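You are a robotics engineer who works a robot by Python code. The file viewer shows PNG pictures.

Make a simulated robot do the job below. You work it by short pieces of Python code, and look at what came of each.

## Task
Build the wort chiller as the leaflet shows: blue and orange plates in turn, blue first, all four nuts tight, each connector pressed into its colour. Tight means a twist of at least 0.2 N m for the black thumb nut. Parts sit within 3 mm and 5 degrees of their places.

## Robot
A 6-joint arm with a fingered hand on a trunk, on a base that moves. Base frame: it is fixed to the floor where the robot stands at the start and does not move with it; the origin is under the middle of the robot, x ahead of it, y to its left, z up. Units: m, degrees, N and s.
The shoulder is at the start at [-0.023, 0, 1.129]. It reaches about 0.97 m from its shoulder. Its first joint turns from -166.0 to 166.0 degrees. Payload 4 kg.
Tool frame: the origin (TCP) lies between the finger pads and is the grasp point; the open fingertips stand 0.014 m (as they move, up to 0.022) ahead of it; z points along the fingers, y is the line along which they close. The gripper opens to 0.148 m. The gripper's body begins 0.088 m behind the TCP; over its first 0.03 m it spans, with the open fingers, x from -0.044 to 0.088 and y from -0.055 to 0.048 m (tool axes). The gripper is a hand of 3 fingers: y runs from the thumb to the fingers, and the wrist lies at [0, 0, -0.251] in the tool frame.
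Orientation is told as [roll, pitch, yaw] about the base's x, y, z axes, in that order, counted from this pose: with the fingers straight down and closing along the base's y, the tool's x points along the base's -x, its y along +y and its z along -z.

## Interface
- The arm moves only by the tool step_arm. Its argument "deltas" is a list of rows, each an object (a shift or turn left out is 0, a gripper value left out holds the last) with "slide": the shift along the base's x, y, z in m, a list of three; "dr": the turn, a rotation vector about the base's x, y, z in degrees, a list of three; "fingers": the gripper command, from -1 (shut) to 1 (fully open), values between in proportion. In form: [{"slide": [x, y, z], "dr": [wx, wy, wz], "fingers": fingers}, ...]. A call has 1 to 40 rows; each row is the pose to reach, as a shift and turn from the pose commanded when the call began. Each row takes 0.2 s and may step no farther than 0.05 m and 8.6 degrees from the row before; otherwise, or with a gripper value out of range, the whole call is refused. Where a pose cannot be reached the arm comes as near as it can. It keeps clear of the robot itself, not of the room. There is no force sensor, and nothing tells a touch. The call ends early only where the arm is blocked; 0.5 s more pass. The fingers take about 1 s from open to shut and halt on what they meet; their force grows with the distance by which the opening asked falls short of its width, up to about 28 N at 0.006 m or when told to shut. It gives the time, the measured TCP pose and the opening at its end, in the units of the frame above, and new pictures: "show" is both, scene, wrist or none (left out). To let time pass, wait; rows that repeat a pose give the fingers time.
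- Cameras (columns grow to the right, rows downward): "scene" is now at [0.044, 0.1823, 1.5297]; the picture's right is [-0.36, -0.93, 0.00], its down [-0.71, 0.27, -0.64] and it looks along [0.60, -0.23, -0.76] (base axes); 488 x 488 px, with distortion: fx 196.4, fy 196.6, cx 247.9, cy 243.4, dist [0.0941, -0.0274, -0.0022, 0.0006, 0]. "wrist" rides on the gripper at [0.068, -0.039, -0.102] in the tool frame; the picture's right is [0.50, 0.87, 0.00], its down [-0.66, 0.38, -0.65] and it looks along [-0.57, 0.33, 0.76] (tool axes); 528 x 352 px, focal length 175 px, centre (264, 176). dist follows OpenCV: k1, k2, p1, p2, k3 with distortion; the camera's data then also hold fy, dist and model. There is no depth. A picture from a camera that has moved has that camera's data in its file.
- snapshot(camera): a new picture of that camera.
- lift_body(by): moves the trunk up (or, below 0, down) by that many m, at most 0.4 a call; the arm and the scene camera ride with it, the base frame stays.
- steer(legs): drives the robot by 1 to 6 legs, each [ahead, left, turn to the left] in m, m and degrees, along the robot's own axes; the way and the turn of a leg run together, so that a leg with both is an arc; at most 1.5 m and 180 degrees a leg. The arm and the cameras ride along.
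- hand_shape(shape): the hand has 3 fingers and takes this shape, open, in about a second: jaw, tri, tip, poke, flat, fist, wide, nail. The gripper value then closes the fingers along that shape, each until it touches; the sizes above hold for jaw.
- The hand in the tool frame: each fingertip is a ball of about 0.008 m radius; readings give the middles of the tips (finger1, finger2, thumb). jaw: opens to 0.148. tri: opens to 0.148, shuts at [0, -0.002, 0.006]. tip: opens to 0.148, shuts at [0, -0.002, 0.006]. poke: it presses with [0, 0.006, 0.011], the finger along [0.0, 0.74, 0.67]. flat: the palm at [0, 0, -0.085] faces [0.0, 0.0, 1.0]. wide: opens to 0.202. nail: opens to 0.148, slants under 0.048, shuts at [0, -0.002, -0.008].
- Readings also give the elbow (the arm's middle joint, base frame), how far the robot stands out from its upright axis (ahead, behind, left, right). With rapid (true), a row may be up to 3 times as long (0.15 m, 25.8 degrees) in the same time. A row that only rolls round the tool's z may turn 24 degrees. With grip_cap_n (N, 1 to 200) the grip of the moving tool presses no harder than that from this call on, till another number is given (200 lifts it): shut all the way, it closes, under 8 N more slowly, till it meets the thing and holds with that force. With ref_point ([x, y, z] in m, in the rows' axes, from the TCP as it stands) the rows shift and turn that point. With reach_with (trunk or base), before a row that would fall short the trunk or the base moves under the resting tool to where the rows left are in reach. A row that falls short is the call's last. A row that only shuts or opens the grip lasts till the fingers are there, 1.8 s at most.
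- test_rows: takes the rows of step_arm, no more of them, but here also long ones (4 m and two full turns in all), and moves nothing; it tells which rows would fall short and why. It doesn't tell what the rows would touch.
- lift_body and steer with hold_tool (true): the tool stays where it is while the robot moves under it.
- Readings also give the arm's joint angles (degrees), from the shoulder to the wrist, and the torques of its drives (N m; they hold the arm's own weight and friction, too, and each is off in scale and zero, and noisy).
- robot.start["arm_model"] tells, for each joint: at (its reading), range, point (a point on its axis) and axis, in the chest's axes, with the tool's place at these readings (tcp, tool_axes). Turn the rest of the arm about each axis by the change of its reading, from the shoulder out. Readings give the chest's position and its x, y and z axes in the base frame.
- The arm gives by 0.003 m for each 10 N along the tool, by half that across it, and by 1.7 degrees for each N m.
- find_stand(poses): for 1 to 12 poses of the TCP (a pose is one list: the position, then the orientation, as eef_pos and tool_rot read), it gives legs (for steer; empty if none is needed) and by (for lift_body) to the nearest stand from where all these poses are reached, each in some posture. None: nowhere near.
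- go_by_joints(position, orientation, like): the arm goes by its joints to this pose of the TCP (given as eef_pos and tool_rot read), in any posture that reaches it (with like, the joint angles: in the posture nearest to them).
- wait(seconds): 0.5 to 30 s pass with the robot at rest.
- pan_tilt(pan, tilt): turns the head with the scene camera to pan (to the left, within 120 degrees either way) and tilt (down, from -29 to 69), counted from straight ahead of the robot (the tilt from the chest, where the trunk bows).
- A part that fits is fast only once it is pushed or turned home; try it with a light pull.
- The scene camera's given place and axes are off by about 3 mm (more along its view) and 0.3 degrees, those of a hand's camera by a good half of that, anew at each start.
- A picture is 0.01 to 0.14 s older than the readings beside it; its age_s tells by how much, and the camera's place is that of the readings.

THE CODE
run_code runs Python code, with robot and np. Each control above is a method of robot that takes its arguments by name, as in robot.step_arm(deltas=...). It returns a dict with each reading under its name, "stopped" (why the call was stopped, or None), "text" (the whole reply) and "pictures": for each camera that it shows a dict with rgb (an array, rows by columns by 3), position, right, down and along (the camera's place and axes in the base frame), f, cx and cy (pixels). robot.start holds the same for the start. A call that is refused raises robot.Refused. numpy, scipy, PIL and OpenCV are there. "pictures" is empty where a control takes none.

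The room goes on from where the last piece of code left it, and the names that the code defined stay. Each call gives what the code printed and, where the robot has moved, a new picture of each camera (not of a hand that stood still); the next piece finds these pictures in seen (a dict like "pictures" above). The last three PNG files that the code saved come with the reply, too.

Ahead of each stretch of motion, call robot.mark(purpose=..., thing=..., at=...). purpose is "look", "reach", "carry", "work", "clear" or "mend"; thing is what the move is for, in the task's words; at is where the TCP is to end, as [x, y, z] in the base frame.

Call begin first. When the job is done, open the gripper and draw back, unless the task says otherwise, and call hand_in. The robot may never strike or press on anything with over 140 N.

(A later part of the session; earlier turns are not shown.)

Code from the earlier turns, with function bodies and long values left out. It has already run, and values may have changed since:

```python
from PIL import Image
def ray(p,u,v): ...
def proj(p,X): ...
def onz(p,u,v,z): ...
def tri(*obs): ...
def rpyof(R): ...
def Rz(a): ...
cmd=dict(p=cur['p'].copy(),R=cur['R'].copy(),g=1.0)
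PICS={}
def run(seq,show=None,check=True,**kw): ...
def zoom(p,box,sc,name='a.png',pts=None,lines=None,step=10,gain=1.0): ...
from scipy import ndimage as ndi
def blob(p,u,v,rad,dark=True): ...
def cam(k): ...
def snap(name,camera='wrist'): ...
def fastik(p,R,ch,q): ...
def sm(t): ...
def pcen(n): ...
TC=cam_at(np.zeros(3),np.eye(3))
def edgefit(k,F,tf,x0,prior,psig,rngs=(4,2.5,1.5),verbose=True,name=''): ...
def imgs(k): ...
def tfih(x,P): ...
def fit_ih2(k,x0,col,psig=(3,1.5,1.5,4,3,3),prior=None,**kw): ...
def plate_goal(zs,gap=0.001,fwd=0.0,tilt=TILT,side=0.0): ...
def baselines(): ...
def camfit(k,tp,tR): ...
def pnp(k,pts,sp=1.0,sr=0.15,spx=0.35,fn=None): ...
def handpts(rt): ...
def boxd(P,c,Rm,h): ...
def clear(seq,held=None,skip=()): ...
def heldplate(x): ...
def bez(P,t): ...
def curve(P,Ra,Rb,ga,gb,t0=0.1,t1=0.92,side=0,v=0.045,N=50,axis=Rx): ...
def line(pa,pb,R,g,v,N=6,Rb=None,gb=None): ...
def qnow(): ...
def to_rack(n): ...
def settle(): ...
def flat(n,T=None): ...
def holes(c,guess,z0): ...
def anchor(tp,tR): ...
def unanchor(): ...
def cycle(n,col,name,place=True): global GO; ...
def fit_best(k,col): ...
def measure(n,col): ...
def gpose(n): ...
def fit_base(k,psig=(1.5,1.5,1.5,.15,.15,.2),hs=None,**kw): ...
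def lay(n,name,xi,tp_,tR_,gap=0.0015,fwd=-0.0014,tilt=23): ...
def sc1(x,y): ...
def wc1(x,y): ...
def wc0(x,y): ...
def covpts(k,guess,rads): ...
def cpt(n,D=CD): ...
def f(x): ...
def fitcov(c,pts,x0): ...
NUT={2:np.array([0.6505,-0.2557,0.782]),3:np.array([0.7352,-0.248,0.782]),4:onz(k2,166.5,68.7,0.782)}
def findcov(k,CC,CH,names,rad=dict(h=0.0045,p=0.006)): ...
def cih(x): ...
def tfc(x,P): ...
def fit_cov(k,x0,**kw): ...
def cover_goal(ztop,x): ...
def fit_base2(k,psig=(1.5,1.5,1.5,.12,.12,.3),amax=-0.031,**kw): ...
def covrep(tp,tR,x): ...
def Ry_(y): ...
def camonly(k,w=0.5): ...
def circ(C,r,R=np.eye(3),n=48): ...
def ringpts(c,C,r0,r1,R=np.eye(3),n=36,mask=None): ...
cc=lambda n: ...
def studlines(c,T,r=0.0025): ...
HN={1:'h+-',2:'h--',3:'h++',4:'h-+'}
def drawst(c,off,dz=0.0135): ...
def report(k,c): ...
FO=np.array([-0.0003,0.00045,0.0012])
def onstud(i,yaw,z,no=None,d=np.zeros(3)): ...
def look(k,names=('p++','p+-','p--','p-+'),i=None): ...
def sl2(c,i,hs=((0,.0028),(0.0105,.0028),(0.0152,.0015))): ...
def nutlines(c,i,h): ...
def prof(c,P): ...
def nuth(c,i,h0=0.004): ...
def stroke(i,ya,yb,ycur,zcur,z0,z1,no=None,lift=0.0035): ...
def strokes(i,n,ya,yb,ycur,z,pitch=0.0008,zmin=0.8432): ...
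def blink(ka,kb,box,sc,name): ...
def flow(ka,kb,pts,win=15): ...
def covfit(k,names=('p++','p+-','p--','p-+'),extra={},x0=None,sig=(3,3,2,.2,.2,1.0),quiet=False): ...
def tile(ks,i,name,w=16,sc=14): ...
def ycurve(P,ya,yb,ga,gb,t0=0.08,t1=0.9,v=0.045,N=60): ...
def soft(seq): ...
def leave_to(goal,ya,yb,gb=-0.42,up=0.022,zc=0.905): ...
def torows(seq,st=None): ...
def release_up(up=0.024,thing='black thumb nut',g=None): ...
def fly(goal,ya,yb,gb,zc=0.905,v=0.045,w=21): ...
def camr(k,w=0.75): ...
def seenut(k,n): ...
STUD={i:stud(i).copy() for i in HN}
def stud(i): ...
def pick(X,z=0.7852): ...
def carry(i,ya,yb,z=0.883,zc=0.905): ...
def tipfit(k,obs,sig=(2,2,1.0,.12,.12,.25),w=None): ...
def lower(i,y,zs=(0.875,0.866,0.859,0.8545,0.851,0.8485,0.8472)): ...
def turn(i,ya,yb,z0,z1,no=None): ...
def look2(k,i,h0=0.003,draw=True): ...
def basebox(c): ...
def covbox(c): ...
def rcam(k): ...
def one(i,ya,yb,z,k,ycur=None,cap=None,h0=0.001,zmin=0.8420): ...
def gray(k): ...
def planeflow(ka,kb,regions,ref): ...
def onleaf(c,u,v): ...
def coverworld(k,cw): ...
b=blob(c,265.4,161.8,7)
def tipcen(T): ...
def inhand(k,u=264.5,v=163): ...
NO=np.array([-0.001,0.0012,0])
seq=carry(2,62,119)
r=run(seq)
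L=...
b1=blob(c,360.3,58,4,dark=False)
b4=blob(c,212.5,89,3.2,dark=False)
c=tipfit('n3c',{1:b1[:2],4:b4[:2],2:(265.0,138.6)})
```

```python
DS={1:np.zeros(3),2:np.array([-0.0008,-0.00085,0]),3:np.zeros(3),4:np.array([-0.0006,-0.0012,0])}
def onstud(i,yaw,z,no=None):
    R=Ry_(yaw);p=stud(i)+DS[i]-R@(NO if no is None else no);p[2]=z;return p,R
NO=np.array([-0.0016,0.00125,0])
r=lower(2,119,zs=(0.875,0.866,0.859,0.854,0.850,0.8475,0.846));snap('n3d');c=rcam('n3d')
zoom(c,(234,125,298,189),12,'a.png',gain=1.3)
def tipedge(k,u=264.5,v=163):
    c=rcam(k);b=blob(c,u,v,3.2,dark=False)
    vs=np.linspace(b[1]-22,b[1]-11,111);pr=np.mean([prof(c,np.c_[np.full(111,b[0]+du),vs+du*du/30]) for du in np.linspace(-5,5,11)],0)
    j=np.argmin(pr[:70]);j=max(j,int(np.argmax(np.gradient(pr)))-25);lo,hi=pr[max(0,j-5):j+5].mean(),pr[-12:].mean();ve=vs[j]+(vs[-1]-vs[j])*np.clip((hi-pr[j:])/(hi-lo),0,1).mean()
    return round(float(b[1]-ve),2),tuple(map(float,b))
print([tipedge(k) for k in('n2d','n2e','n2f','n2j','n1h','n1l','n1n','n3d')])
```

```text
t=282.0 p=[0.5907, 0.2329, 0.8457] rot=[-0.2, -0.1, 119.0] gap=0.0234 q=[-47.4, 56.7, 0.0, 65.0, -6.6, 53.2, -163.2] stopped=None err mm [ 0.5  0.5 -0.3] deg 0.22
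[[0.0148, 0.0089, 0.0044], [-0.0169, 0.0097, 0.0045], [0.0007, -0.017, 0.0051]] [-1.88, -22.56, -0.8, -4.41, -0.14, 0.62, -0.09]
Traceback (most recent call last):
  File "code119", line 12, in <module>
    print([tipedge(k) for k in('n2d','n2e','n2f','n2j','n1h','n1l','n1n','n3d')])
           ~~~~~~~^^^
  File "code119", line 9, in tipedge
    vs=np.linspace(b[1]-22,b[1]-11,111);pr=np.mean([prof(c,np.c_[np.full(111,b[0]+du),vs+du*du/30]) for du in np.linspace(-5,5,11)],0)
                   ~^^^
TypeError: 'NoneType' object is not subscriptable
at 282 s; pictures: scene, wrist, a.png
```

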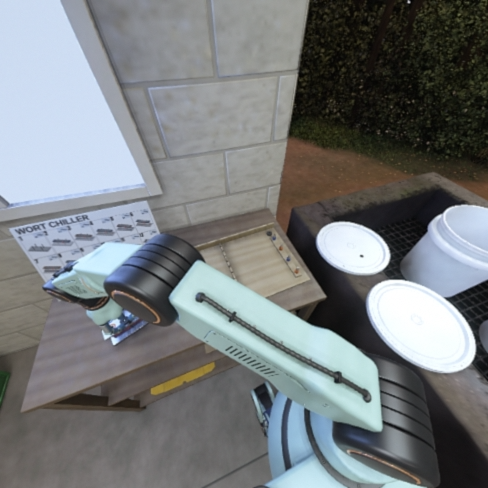

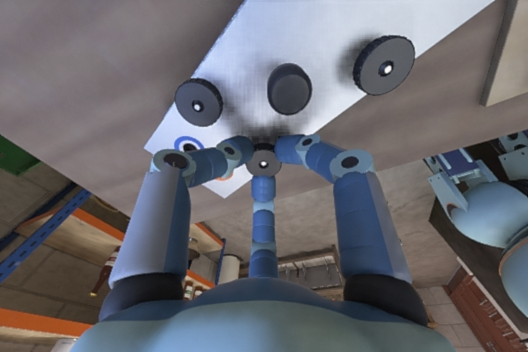

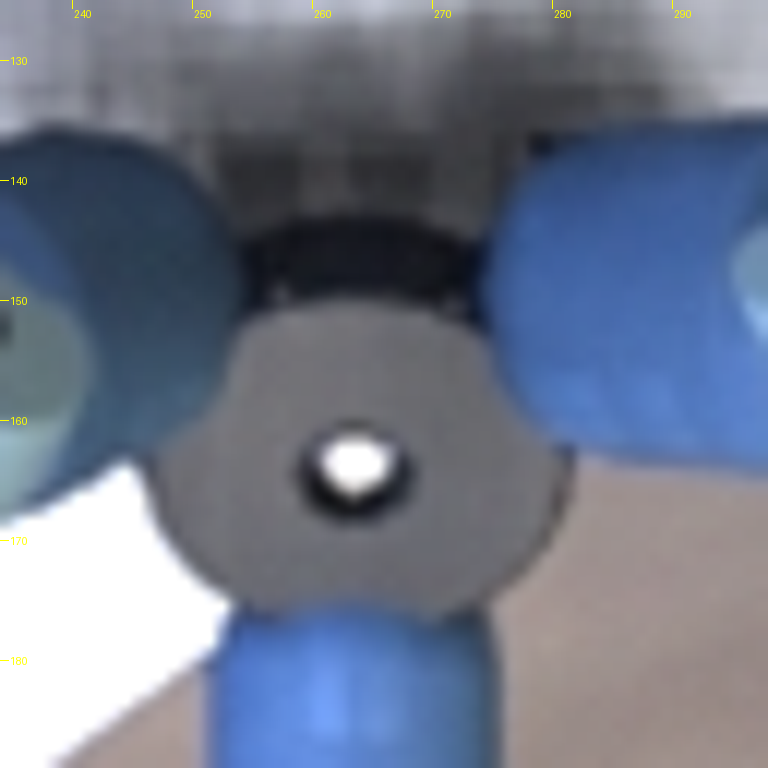

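```python
def tipedge(k):
    c=rcam(k);g=ndi.gaussian_filter(c['rgb'].astype(float).min(2),1.0)[156:171,258:272];j=np.unravel_index(np.argmax(g),g.shape)
    b=blob(c,258.5+j[1],156.5+j[0],3.2,dark=False)
    vs=np.linspace(b[1]-20,b[1]-10,101);pr=np.mean([prof(c,np.c_[np.full(101,b[0]+du),vs+du*du/30]) for du in np.linspace(-5,5,11)],0)
    m=int(np.argmax(np.gradient(pr)));j=max(3,m-20);e=min(100,m+20);lo,hi=pr[j-3:j+3].mean(),pr[e-3:e+1].mean();ve=vs[j]+(vs[e]-vs[j])*np.clip((hi-pr[j:e+1])/(hi-lo),0,1).mean()
    d=float(b[1]-ve);return round(d,2),round(2.85-(d-15.5)/0.78,2)
print([(k,tipedge(k)) for k in('n2d','n2e','n2f','n2j','n1h','n1l','n1n','n3d')])
robot.mark(purpose='work',thing='black thumb nut',at=[float(STUD[2][0]),float(STUD[2][1]),0.842])
ya,yb=119,-51
seq=turn(2,ya,yb,0.8458,0.8452,no=NO)
seq+=stroke(2,ya,yb,yb,0.8452,0.8457,0.8452)
seq+=stroke(2,ya,yb,yb,0.8452,0.8452,0.8447)
print(len(seq));r=run(seq,check=False,rapid=True);print(r['fingertips'],r['joint torques']);snap('n3e');print(tipedge('n3e'))
zoom(rcam('n3e'),(234,125,298,189),12,'a.png',gain=1.3)
```

```text
[('n2d', (14.43, 4.23)), ('n2e', (15.24, 3.18)), ('n2f', (16.1, 2.08)), ('n2j', (17.22, 0.65)), ('n1h', (14.19, 4.53)), ('n1l', (15.36, 3.03)), ('n1n', (16.65, 1.37)), ('n3d', (13.75, 5.09))]
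39
t=291.9 p=[0.5889, 0.2314, 0.8438] rot=[-0.1, -0.2, -51.2] gap=0.023 q=[-47.6, 56.8, 0.0, 65.2, -7.0, 53.2, 7.6] stopped=None err mm [ 1.2 -0.8 -0.9] deg 0.3
[[0.0157, 0.01, 0.0054], [-0.0146, 0.0092, 0.0058], [0.0007, -0.017, 0.0051]] [-3.86, -24.09, -0.51, -5.83, 0.24, 0.92, -0.02]
(15.26, 3.16)
at 292 s; pictures: scene, wrist, a.png
```

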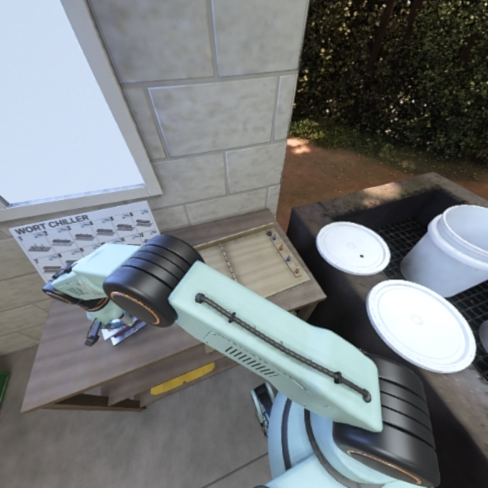

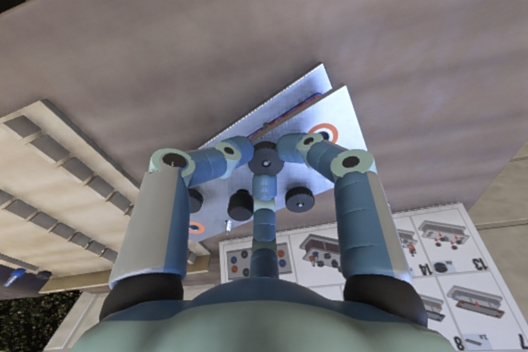

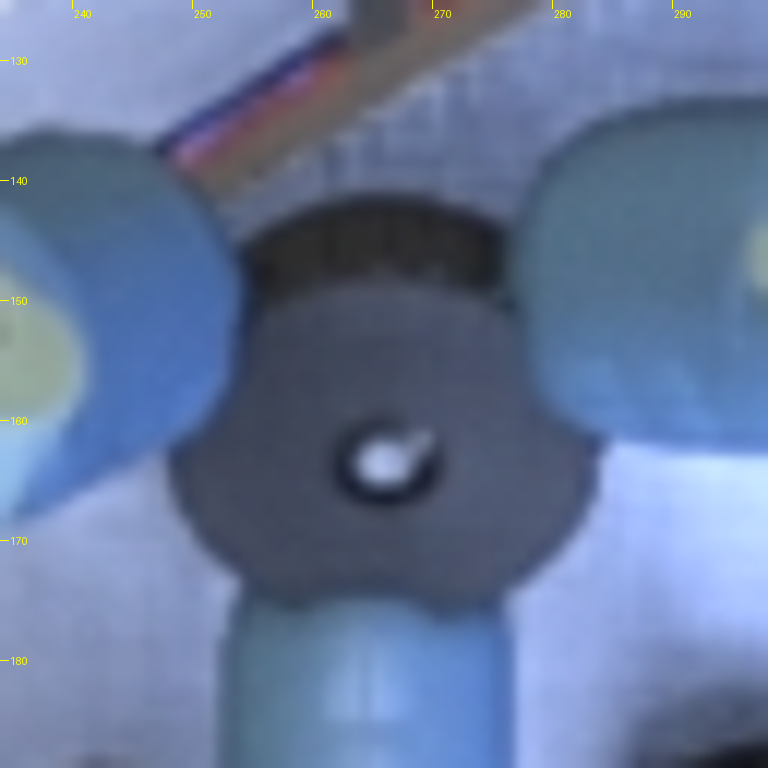

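```python
for k,z in(('n3f',0.8446),('n3g',0.8436)):
    seq=strokes(2,2,ya,yb,yb,z,pitch=0.001,zmin=0.842)
    r=run(seq,check=False,rapid=True);print(r['fingertips'],r['joint torques']);snap(k);print(tipedge(k))
    if r['joint torques'][6]>0.06 or r['stopped']:break
zoom(rcam(k),(234,125,298,189),12,'a.png',gain=1.3)
```

```text
t=300.6 p=[0.589, 0.2334, 0.8431] rot=[-0.1, -0.1, -51.2] gap=0.0217 q=[-47.6, 57.1, 0.0, 64.9, -7.0, 53.2, 7.4] stopped=None err mm [ 1.3  1.2 -0.6] deg 0.25
[[0.0163, 0.01, 0.0067], [-0.0151, 0.01, 0.0053], [-0.0001, -0.0173, 0.005]] [-3.35, -24.22, -0.67, -5.04, 0.31, 0.72, -0.07]
(16.29, 1.84)
t=309.2 p=[0.5884, 0.2331, 0.8426] rot=[0.0, 0.1, -51.4] gap=0.0199 q=[-47.6, 57.0, 0.0, 65.2, -6.7, 53.0, 7.4] stopped=None err mm [ 0.7  0.9 -0.1] deg 0.41
[[0.0159, 0.0089, 0.0058], [-0.015, 0.0104, 0.0066], [-0.0001, -0.0171, 0.0059]] [-1.28, -25.24, -0.71, -5.75, -0.45, 0.65, -0.03]
(14.47, 4.17)
at 309 s; pictures: scene, wrist, a.png
```

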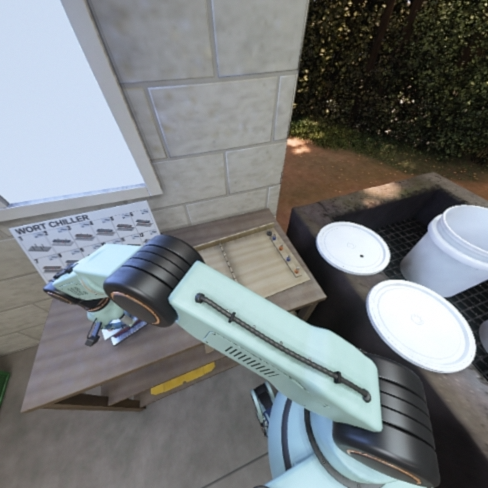

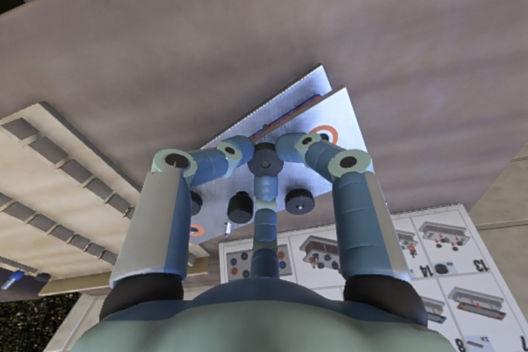

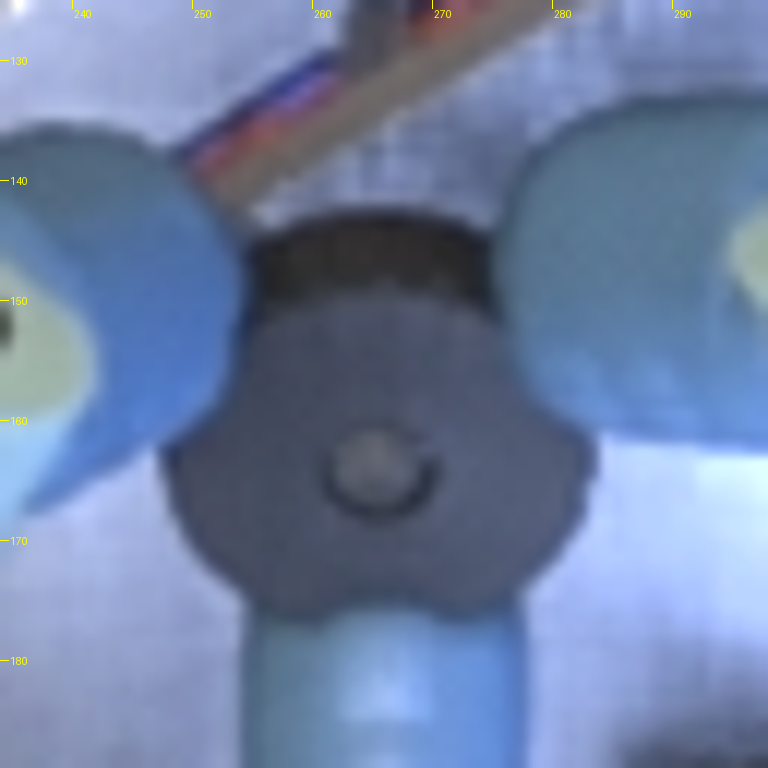

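```python
def one(i,ya,yb,z,k,ycur=None,cap=None,zmin=0.8415):
    seq=strokes(i,1,ya,yb,yb if ycur is None else ycur,z,pitch=0.001,zmin=zmin)
    kw={} if cap is None else dict(grip_cap_n=cap)
    r=run(seq,check=False,rapid=True,**kw);print(r['fingertips'],r['joint torques']);snap(k)
    try:print(tipedge(k))
    except Exception as e:print(e)
    zoom(rcam(k),(234,125,298,189),12,'a.png',gain=1.5);return r
r=one(2,ya,yb,0.8424,'n3h',cap=22)
```

```text
t=313.9 p=[0.589, 0.233, 0.8398] rot=[0.2, 0.0, -50.8] gap=0.0214 q=[-47.6, 57.0, 0.0, 65.4, -6.9, 52.6, 7.0] stopped=None err mm [ 1.3  0.8 -2.1] deg 0.28
[[0.0162, 0.0077, 0.0047], [-0.0133, 0.0121, 0.0053], [0.0, -0.0174, 0.005]] [-2.98, -25.14, -0.58, -4.73, 0.35, 1.34, 0.04]
(17.32, 0.51)
at 314 s; pictures: scene, wrist, a.png
```

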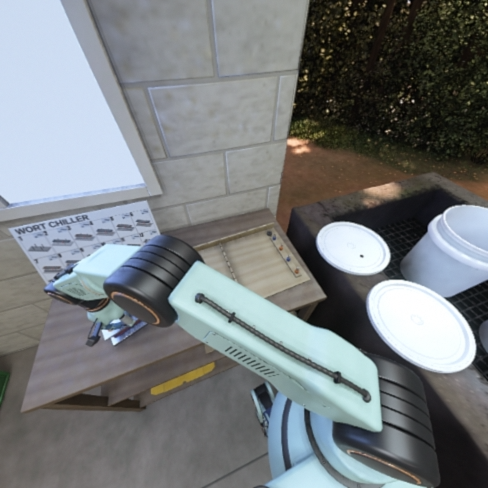

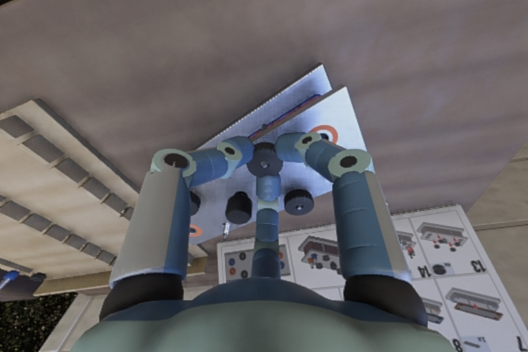

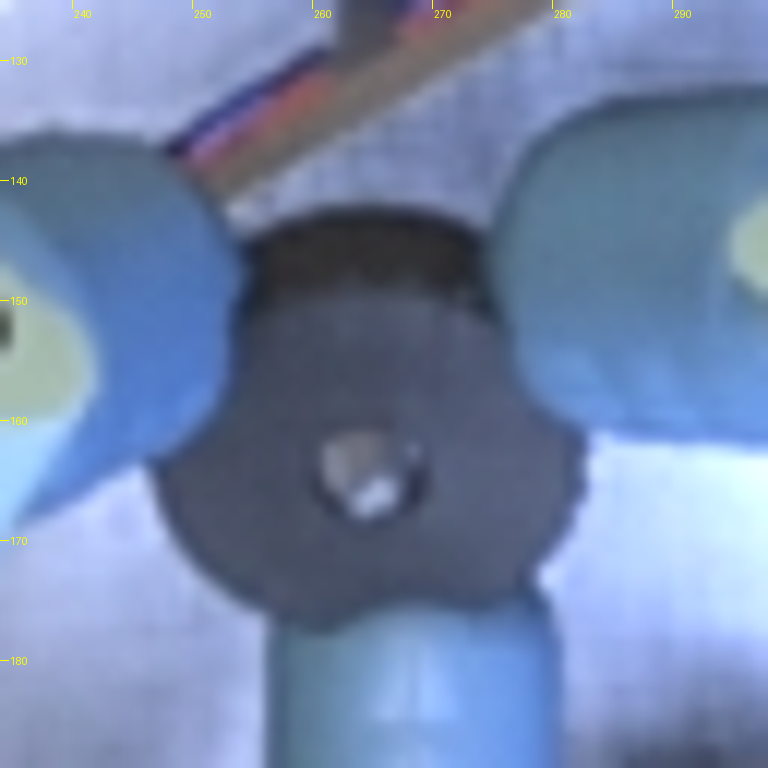

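```python
for k in('k1','k2','k3','k4','n2a','n2b'):
    c=cam(k);print(k,c['tp'].round(3),rpyof(c['tR']).round(0),proj(c,NUT[4]).round(1))
c=cam('k2');zoom(c,(75,5,235,135),7,'a.png',gain=1.4)
c=cam('k3');Image.fromarray(c['rgb']).resize((1056,704),Image.BICUBIC).save('b.png')
c=cam('k1');Image.fromarray(c['rgb']).resize((1056,704),Image.BICUBIC).save('c.png')
```

```text
k1 [ 0.66  -0.384  0.905] [-0. -0. 52.] [[166.4  68.8]]
k2 [ 0.66  -0.384  0.905] [-0. -0. 52.] [[166.5  68.7]]
k3 [ 0.691 -0.342  0.827] [-0. -0. 52.] [[126.2   5.5]]
k4 [ 0.638 -0.338  0.82 ] [-0. -0. 52.] [[31.5 11.8]]
n2a [ 0.736 -0.249  0.816] [-0.  0. 31.] [[-103.1 -292.7]]
n2b [ 0.736 -0.248  0.787] [-0.  0. 31.] [[-368.1 -529.6]]
at 314 s; pictures: a.png, b.png, c.png
```

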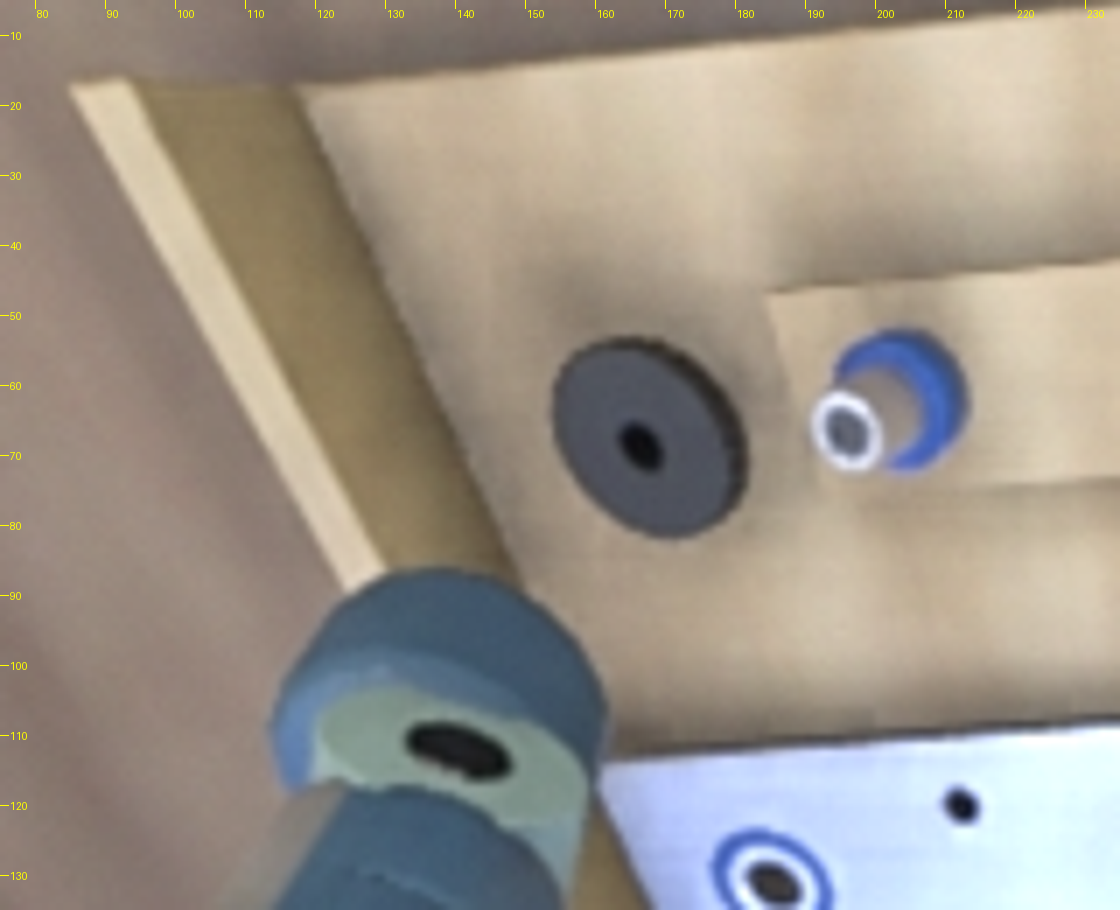

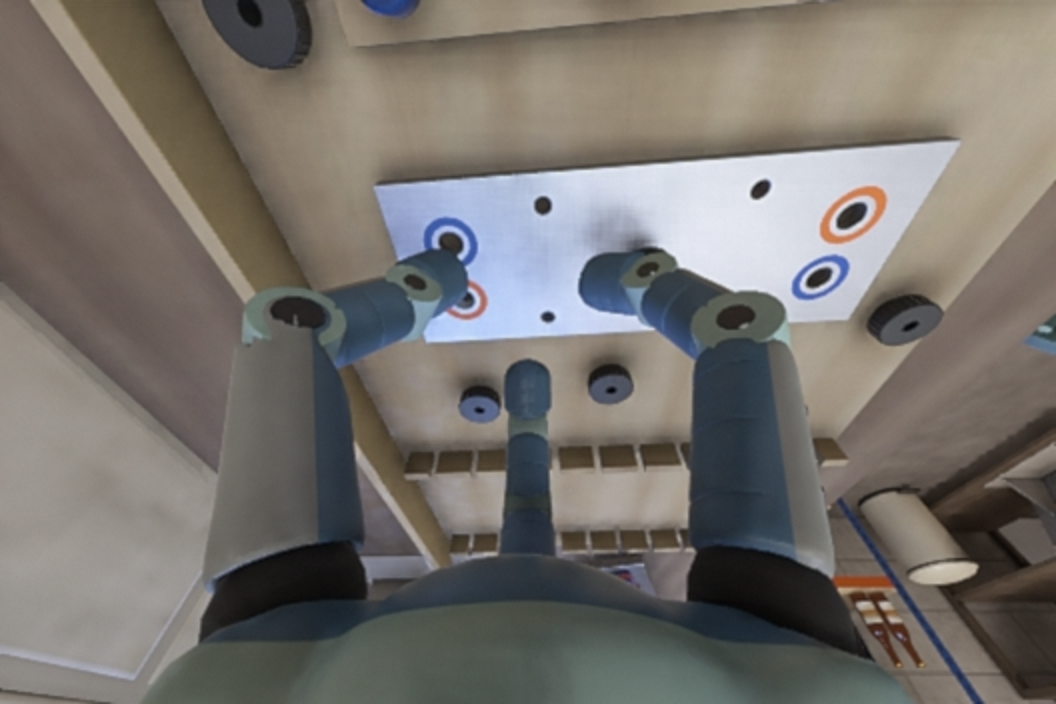

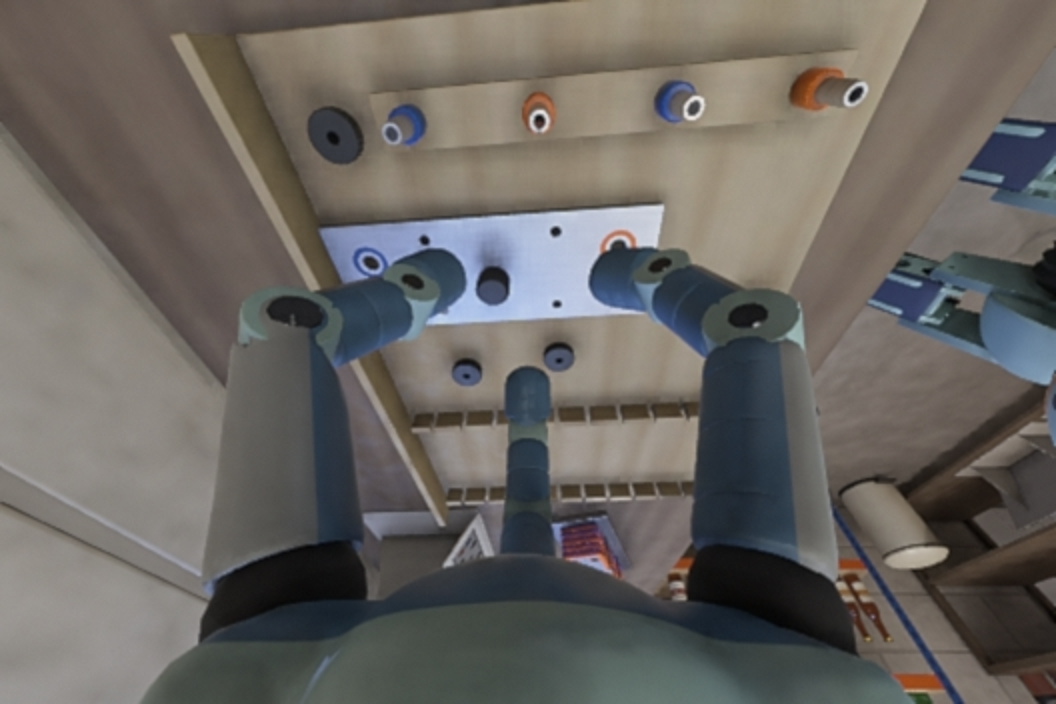

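```python
c2,c3,c4_,c5=cam('k2'),cam('k3'),cam('k4'),cam('k5')
for uv in((118,18),(149,88)):print('rim foot',onz(c2,*uv,0.769).round(4))
for uv in((80,5),(153,142)):print('rim foot k3',onz(c3,*uv,0.769).round(4))
F=onz(c2,118,18,0.769);o,d=ray(c2,94,16);t=((F-o)[:2]@d[:2])/(d[:2]@d[:2]);print('rim top',(o+t*d).round(4))
zoom(c3,(150,0,230,40),12,'a.png',gain=1.6);zoom(c5,(0,0,110,55),9,'b.png',gain=1.8);zoom(c2,(175,35,235,90),14,'c.png',gain=1.5)
b=blob(c2,166.5,68.7,4);b3=blob(c3,125,6,7);print(b,b3,tri((c2,*b[:2]),(c3,*b3[:2])),onz(c2,*b[:2],0.782))
```

```text
rim foot [ 0.7955 -0.4878  0.769 ]
rim foot [ 0.8013 -0.4223  0.769 ]
rim foot k3 [ 0.7998 -0.4466  0.769 ]
rim foot k3 [ 0.808 -0.344  0.769]
rim top [ 0.7955 -0.4883  0.8016]
(np.float64(166.67), np.float64(68.95), np.float64(27.9)) (np.float64(125.06), np.float64(6.27), np.float64(115.1)) (array([ 0.7621, -0.4399,  0.7829]), [0.0004, 0.0004]) [ 0.7622 -0.4399  0.782 ]
at 314 s; pictures: a.png, b.png, c.png
```

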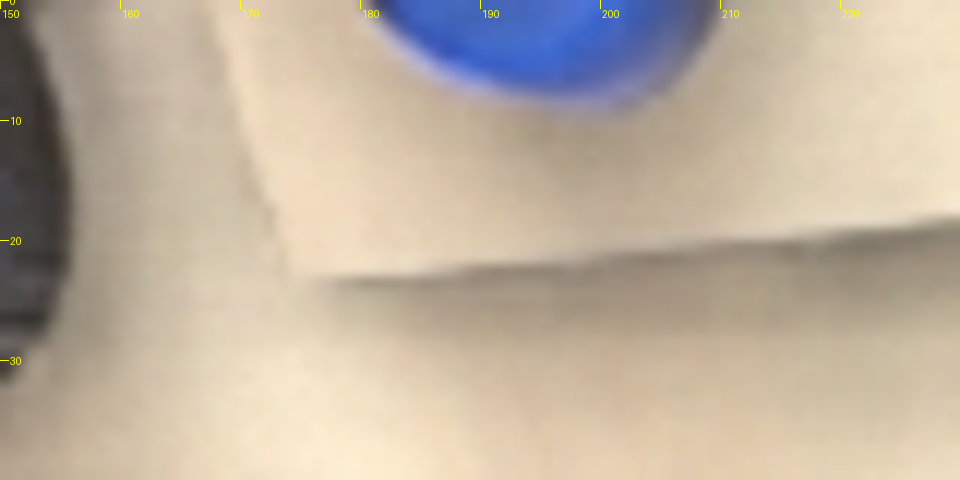

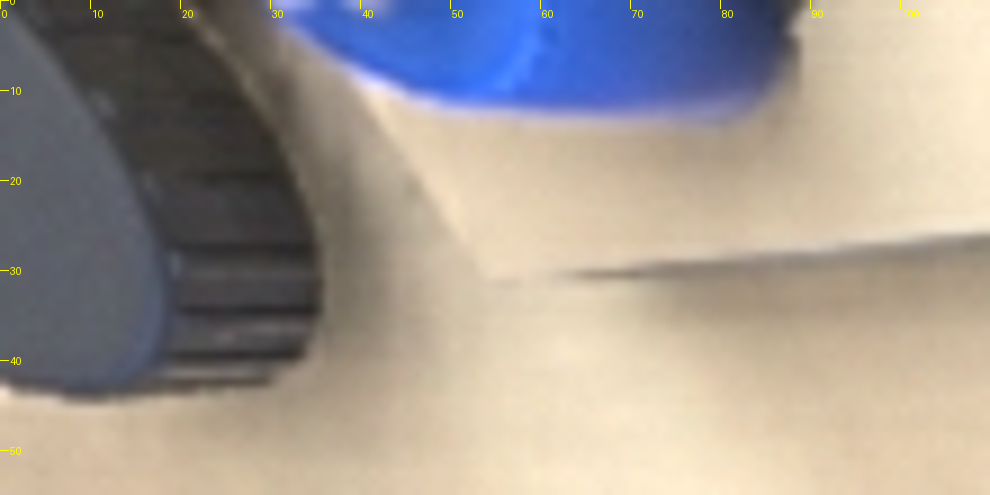

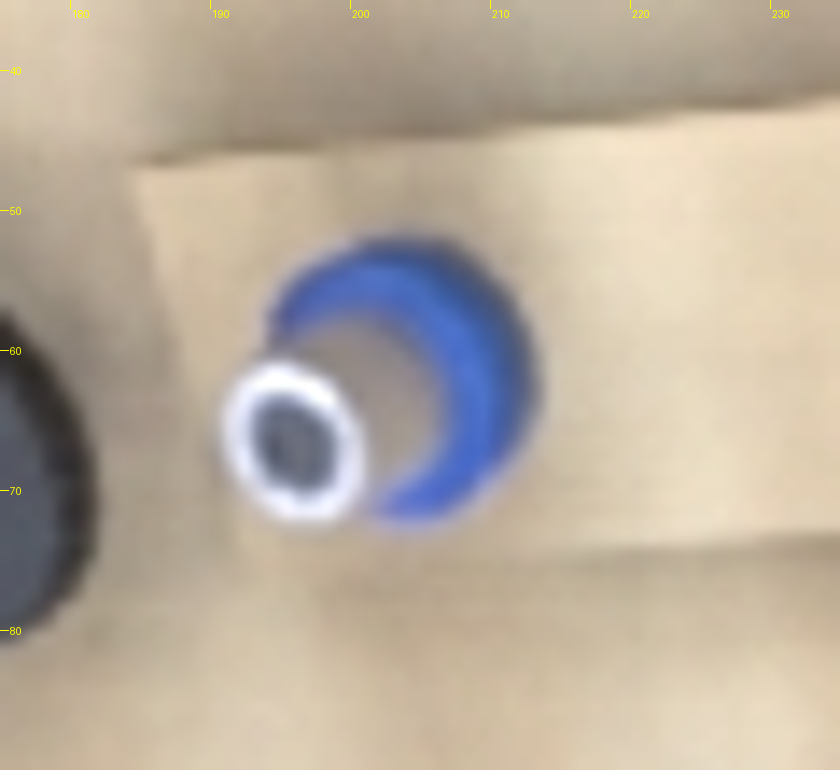

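```python
SC,res=tri((c3,174,23.3),(c5,53.5,31.3),(c2,192,76.3));print('strip corner',SC.round(4),res,onz(c2,184.3,46.5,SC[2]).round(4))
C4=np.array([0.7169,-0.4397,0.8155])
def connl(c,C,zs=((0.8155,0.0052),(0.7935,0.0052),(0.7935,0.009),(SC[2],0.009))):return [proj(c,circ(np.r_[C[:2],z],r)) for z,r in zs]
CONN={1:np.array([0.5069,-0.4262,0.8155]),2:np.array([0.5767,-0.4311,0.8155]),3:np.array([0.6468,-0.4354,0.8155]),4:C4}
zoom(c2,(175,35,235,90),14,'a.png',gain=1.3,lines=connl(c2,C4),step=5)
zoom(c2,(385,20,445,70),16,'b.png',gain=1.3,lines=connl(c2,CONN[1]),step=5)
zoom(c5,(0,0,110,55),9,'c.png',gain=1.8,lines=connl(c5,C4))
```

```text
strip corner [ 0.738  -0.4285  0.7797] [0.0001, 0.0004, 0.0003] [ 0.7346 -0.4564  0.7797]
at 314 s; pictures: a.png, b.png, c.png
```

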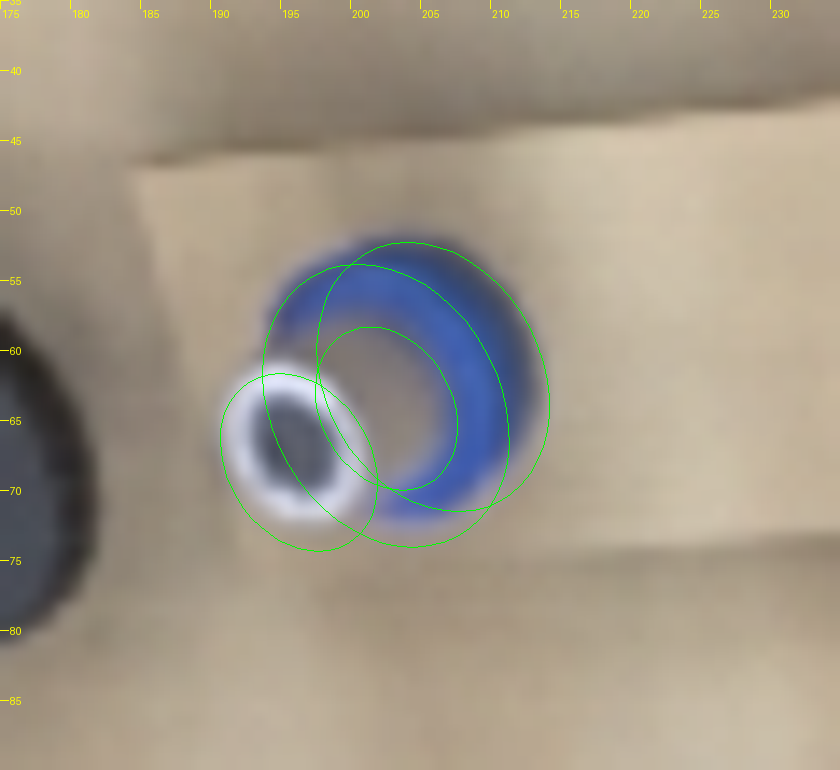

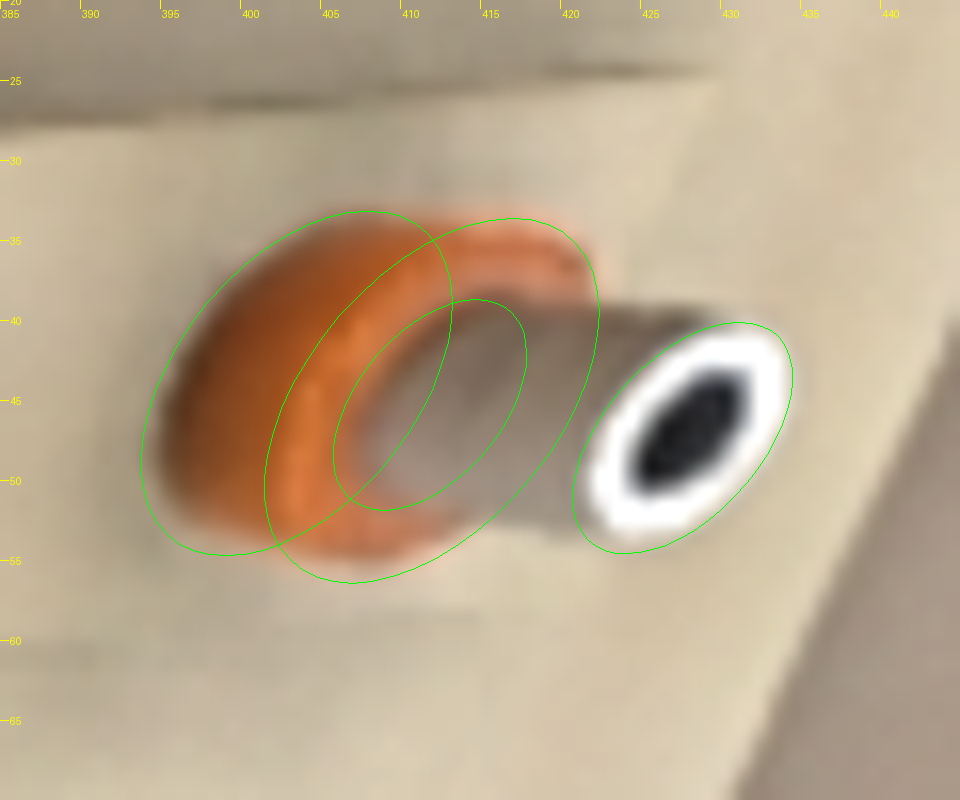

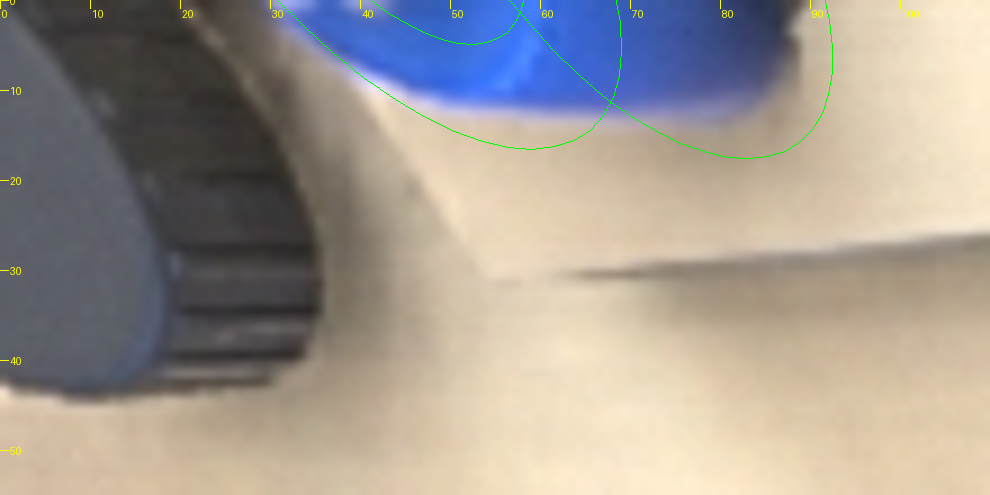

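```python
def handS(gap):
    k=(gap-18)/21;S=[];tipS=[]
    for az in(30,150,-90):
        e=np.array([np.cos(np.radians(az)),np.sin(np.radians(az)),0]);t=np.array([-e[1],e[0],0]);z=np.array([0,0,1.])
        rt=7.7+0.515*gap
        ch=[(rt,6,8),(32.8+11.7*k,-7.5-1.4*k,8.5),(46.9+8.4*k,-40-2*k,9.5)] if az>0 else [(rt,6,8),(27.8+10.3*k,-12.7,8.5),(49.3+7.8*k,-40-2*k,9.5)]
        for a,b in zip(ch[:-1],ch[1:]):
            for s in np.linspace(0,1,7):
                v=np.array(a)*(1-s)+np.array(b)*s
                for w in(-1.7,1.7):S.append(np.r_[e*v[0]+t*w+z*v[1],v[2]])
    return np.array(S)
RH=Rz(-4.3)
def cyl(P,C,r,z1):return np.hypot(np.maximum(np.linalg.norm(P[:,:2]-C[:2],axis=1)-r,0),np.maximum(P[:,2]-z1,0))
CONN[4]=np.array([0.7170,-0.4408,0.8155]);NUT[4]=np.array([0.7622,-0.4399,0.782])
def cl4(p,yaw,gap,nut=True,conns=(3,4)):
    S=handS(gap)/1000;P=p+S[:,:3]@Ry_(yaw).T;o={}
    o['rim']=boxd(P,np.array([0.8,-0.44,0.785])+RH@[0.004,0,0],RH,np.array([0.004,0.3,0.0167]))
    o['strip']=boxd(P,np.array([0.7363,-0.4425,0.774])-RH@[0.125,0,0],RH,np.array([0.125,0.0145,0.006]))
    o['conn']=np.min([np.minimum(cyl(P,CONN[j],0.0088,0.7937),cyl(P,CONN[j],0.0052,0.8157)) for j in conns],0)
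    if nut:o['nut']=cyl(P,NUT[4],0.013,0.782)
    return {k:round(float((v-S[:,3]).min())*1000,1) for k,v in o.items()}
res=[]
for yaw in range(-150,60,5):
    best=None
    for dx in range(-20,5,2):
        for dy in range(-24,25,2):
            d=np.hypot(dx,dy);p=NUT[4]+np.array([dx,dy,3.5])/1000
            for gap in(31,35,40,46,52,60,68,76):
                o=cl4(p,yaw,gap)
                if o['nut']>=2:break
            else:continue
            m=min(o['rim'],o['strip'],o['conn'])
            if m<2:continue
            m=min([m]+[min(cl4(p,yaw,g_,False).values()) for g_ in np.linspace(gap,22,4)[1:]])
            if m>=2 and(best is None or d<best[0]):best=(round(d,1),yaw,dx,dy,gap,m,o)
    if best:res.append(best)
for b in sorted(res)[:25]:print(b)
```

```text
(np.float64(25.6), -105, -16, 20, 76, 2.2, {'rim': 2.2, 'strip': 7.8, 'conn': 18.6, 'nut': 3.9})
(np.float64(25.6), 15, -16, 20, 76, 2.2, {'rim': 2.2, 'strip': 7.8, 'conn': 18.6, 'nut': 3.9})
at 314 s; pictures: none, as the robot has not moved
```

```python
def handS(gap):
    S=[];rt=7.7+0.515*gap
    I=lambda a:np.interp(gap,[18,39,148],a)
    for az in(30,150,-90):
        e=np.array([np.cos(np.radians(az)),np.sin(np.radians(az)),0]);t=np.array([-e[1],e[0],0]);z=np.array([0,0,1.])
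        ch=[(rt,6,8),(rt+I([15.8,16.7,8]),I([-7.5,-8.9,-13]),8.5),(I([46.9,55.3,70]),-42,9.5)] if az>0 else [(rt,6,8),(rt+I([10.8,10.3,4]),-12.7,8.5),(I([49.3,57.1,70]),-42,9.5)]
        for a,b in zip(ch[:-1],ch[1:]):
            for s in np.linspace(0,1,7):
                v=np.array(a)*(1-s)+np.array(b)*s
                for w in(-1.7,1.7):S.append(np.r_[e*v[0]+t*w+z*v[1],v[2]])
    return np.array(S)
for yaw in(-100,-95,-90,-85,-80):
    for gap in(76,84,92):
        rt=7.7+0.515*gap;dirn=np.array([np.cos(np.radians(210+yaw)),np.sin(np.radians(210+yaw)),0])
        p=NUT[4]+dirn*(rt-25)/1000+[0,0,0.0035]
        print(yaw,gap,((p-NUT[4])*1000).round(0),cl4(p,yaw,gap),{k:min(cl4(p,yaw,g_,False)[k] for g_ in np.linspace(gap,22,6)) for k in('rim','strip','conn')})
```

```text
-100 76 [-7. 21.  3.] {'rim': 1.3, 'strip': 4.9, 'conn': 12.4, 'nut': 4.1} {'rim': 1.3, 'strip': 2.1, 'conn': 8.8}
-100 84 [-9. 24.  3.] {'rim': 1.1, 'strip': 9.1, 'conn': 18.6, 'nut': 4.1} {'rim': 1.1, 'strip': 5.9, 'conn': 12.4}
-100 92 [-10.  28.   3.] {'rim': 0.8, 'strip': 13.2, 'conn': 25.1, 'nut': 4.1} {'rim': 0.8, 'strip': 9.6, 'conn': 15.9}
-95 76 [-9. 20.  3.] {'rim': 7.4, 'strip': -0.0, 'conn': 8.7, 'nut': 4.1} {'rim': 7.4, 'strip': -0.4, 'conn': 4.9}
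-95 84 [-11.  24.   3.] {'rim': 7.7, 'strip': 3.6, 'conn': 15.1, 'nut': 4.1} {'rim': 7.7, 'strip': 3.2, 'conn': 8.5}
-95 92 [-13.  27.   3.] {'rim': 8.0, 'strip': 7.2, 'conn': 21.7, 'nut': 4.1} {'rim': 8.0, 'strip': 6.8, 'conn': 12.1}
-90 76 [-11.  19.   3.] {'rim': 5.8, 'strip': -5.1, 'conn': 5.2, 'nut': 4.1} {'rim': 5.8, 'strip': -5.1, 'conn': 1.0}
-90 84 [-13.  22.   3.] {'rim': 6.3, 'strip': -2.0, 'conn': 11.9, 'nut': 4.1} {'rim': 6.3, 'strip': -2.0, 'conn': 4.5}
-90 92 [-15.  26.   3.] {'rim': 6.7, 'strip': 1.1, 'conn': 18.7, 'nut': 4.1} {'rim': 6.7, 'strip': 1.1, 'conn': 8.2}
-85 76 [-13.  18.   3.] {'rim': 3.2, 'strip': -8.5, 'conn': 2.2, 'nut': 4.1} {'rim': 3.2, 'strip': -8.5, 'conn': -2.8}
-85 84 [-15.  21.   3.] {'rim': 3.7, 'strip': -7.8, 'conn': 9.1, 'nut': 4.1} {'rim': 3.7, 'strip': -7.8, 'conn': 0.6}
-85 92 [-17.  25.   3.] {'rim': 4.2, 'strip': -5.3, 'conn': 16.1, 'nut': 4.1} {'rim': 4.2, 'strip': -5.3, 'conn': 4.3}
-80 76 [-14.  17.   3.] {'rim': 0.8, 'strip': -8.5, 'conn': -0.2, 'nut': 4.1} {'rim': 0.8, 'strip': -8.5, 'conn': -6.7}
-80 84 [-17.  20.   3.] {'rim': 1.4, 'strip': -8.5, 'conn': 6.9, 'nut': 4.1} {'rim': 1.4, 'strip': -8.5, 'conn': -3.3}
-80 92 [-19.  23.   3.] {'rim': 1.8, 'strip': -8.5, 'conn': 14.0, 'nut': 4.1} {'rim': 1.8, 'strip': -8.5, 'conn': 0.4}
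at 314 s; pictures: none, as the robot has not moved
```

```python
Y4=-95;D4=np.array([np.cos(np.radians(210+Y4)),np.sin(np.radians(210+Y4)),0])
P4=NUT[4]+D4*0.028;P4[2]=0.7852
r=release_up(0.026);print(r['joint torques']);snap('n3i')
robot.mark(purpose='reach',thing='black thumb nut',at=[float(x) for x in P4])
seq,Q=fly(np.r_[P4[:2],0.822]+FO,-51,Y4,0.19,zc=0.912,w=8);print(len(seq),Q[-1].round(1),clear(seq));print([(round(float(p[1]),3),round(float(p[2]),3)) for p,R,g in seq])
r=run(seq)
if r:
    print(r['fingertips']);snap('n4a');c=camr('n4a');u,v=proj(c,NUT[4])[0];b=blob(c,u,v,5);X=onz(c,*b[:2],0.782);print(b,X.round(4))
    Image.fromarray(c['rgb']).resize((1056,704),Image.BICUBIC).save('b.png')
    zoom(c,(150,90,380,260),5,'a.png',lines=[proj(c,circ(X,0.013))]+connl(c,CONN[4]),pts=proj(c,c['tp']+handS(88)[::2,:3]/1000@c['tR'].T),gain=1.3)
```

```text
t=315.6 p=[0.5872, 0.2323, 0.8687] rot=[0.2, 0.0, -50.6] gap=0.0295 q=[-47.8, 54.4, 0.0, 65.9, -6.7, 54.9, 6.8] stopped=None err mm [-0.5  0.1  0.8] deg 0.45
[-3.04, -23.27, -0.65, -6.56, 0.07, 0.18, -0.08]
18 [ 12.8  61.6  54.1   2.   57.1 -14.1] stud:22 stud:35 stud:37 stud:46 stack:63 stack:80 racks:90 racks:89 racks:87 racks:84 racks:81 racks:79 rim:78 rim:64 conn:42 rim:24 conn:13 conn:9
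[(0.212, 0.878), (0.171, 0.887), (0.13, 0.891), (0.089, 0.894), (0.047, 0.896), (0.006, 0.897), (-0.036, 0.897), (-0.077, 0.896), (-0.119, 0.894), (-0.16, 0.891), (-0.201, 0.888), (-0.243, 0.883), (-0.284, 0.876), (-0.324, 0.868), (-0.364, 0.856), (-0.401, 0.837), (-0.411, 0.827), (-0.414, 0.823)]
t=319.6 p=[0.751, -0.4149, 0.8246] rot=[0.1, -0.3, -95.1] gap=0.0877 q=[12.9, 61.3, 0.0, 54.3, 1.7, 57.1, -14.0] stopped=None err mm [ 0.9 -0.8  1.4] deg 0.33
[[0.0448, 0.0262, 0.006], [-0.0449, 0.0257, 0.0059], [0.0006, -0.0526, 0.0059]]
(np.float64(265.58), np.float64(161.01), np.float64(28.2)) [ 0.7635 -0.4387  0.782 ]
at 320 s; pictures: scene, wrist, b.png, a.png
```

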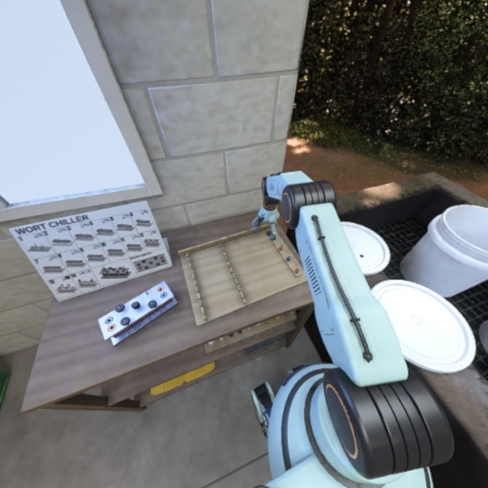

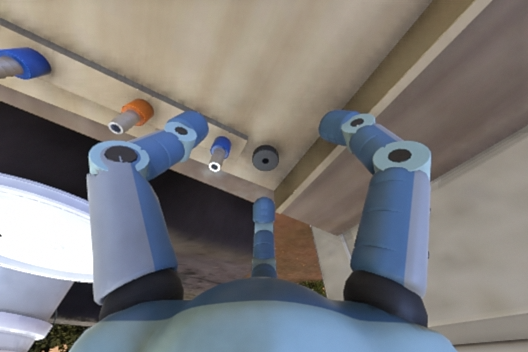

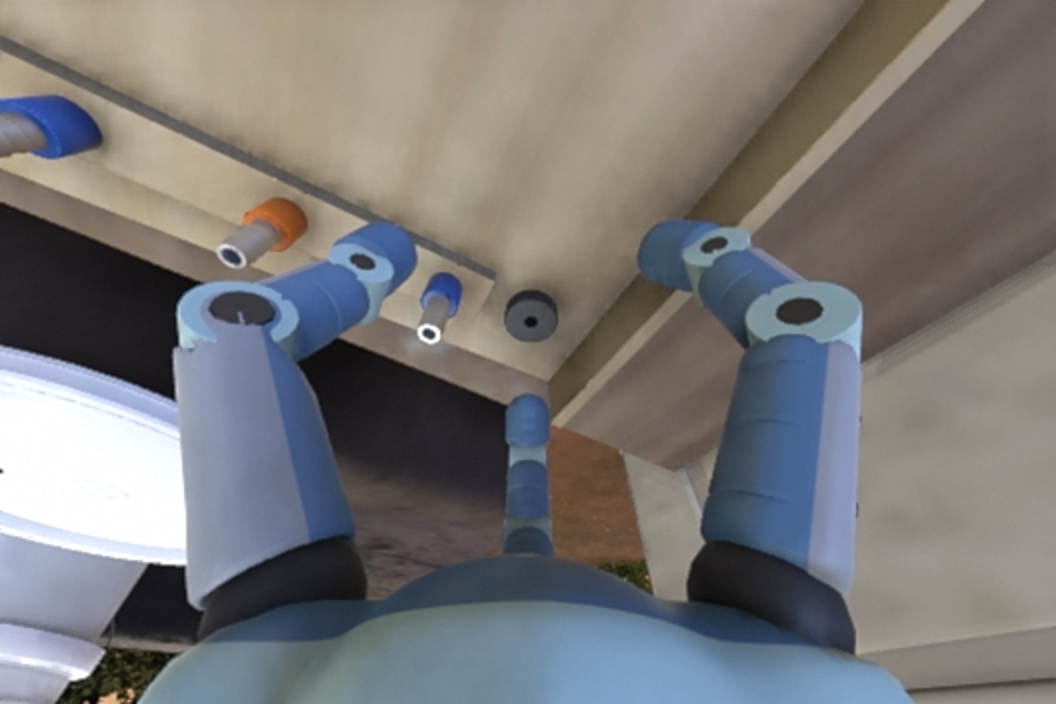

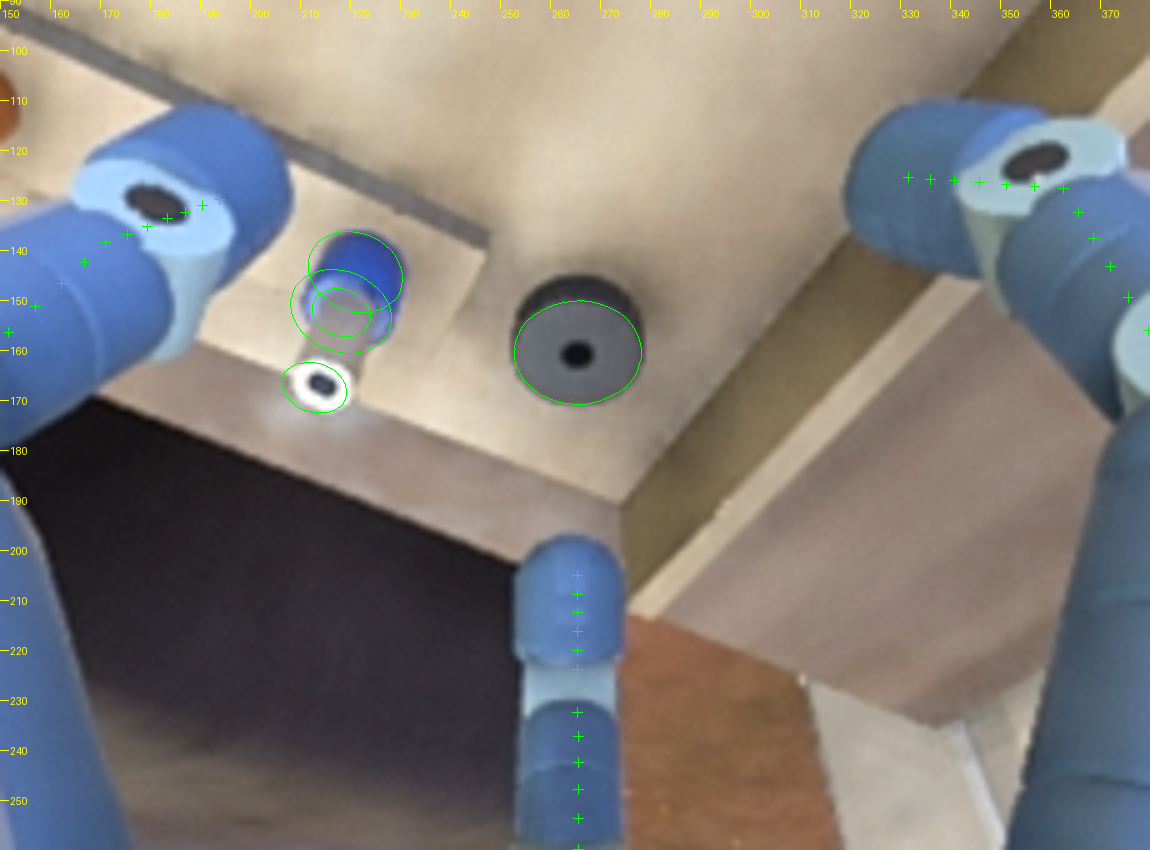

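```python
X=np.array([0.7633,-0.4389,0.782]);P4=X+D4*0.0275;P4[2]=0.7850;R=cmd['R'];p0=cmd['p'].copy();pg=P4+FO
seq=[(np.r_[(p0+(pg-p0)*min(1,t*2.5))[:2],(p0+(pg-p0)*t)[2]],R,0.19) for t in(0.22,0.5,0.75,0.92,1)]
seq+=[(pg+D4*0.005*t,R,0.19+(-0.5-0.19)*t) for t in(0.1,0.28,0.48,0.68,0.86,1)]
r=run(seq);print(r['fingertips'],r['joint torques'])
snap('n4b');c=camr('n4b');zoom(c,(190,100,340,220),7,'a.png',gain=1.4)
```

```text
t=323.8 p=[0.75, -0.4082, 0.787] rot=[0.1, -0.3, -95.1] gap=0.0363 q=[12.3, 64.9, 0.0, 53.5, 1.7, 54.2, -13.4] stopped=None err mm [0.7 0.8 0.8] deg 0.33
[[0.0235, 0.0133, 0.0052], [-0.0226, 0.0126, 0.0065], [0.0, -0.0271, 0.0065]] [-0.05, -24.67, -0.63, -6.49, 0.1, 0.07, -0.05]
at 324 s; pictures: scene, wrist, a.png
```

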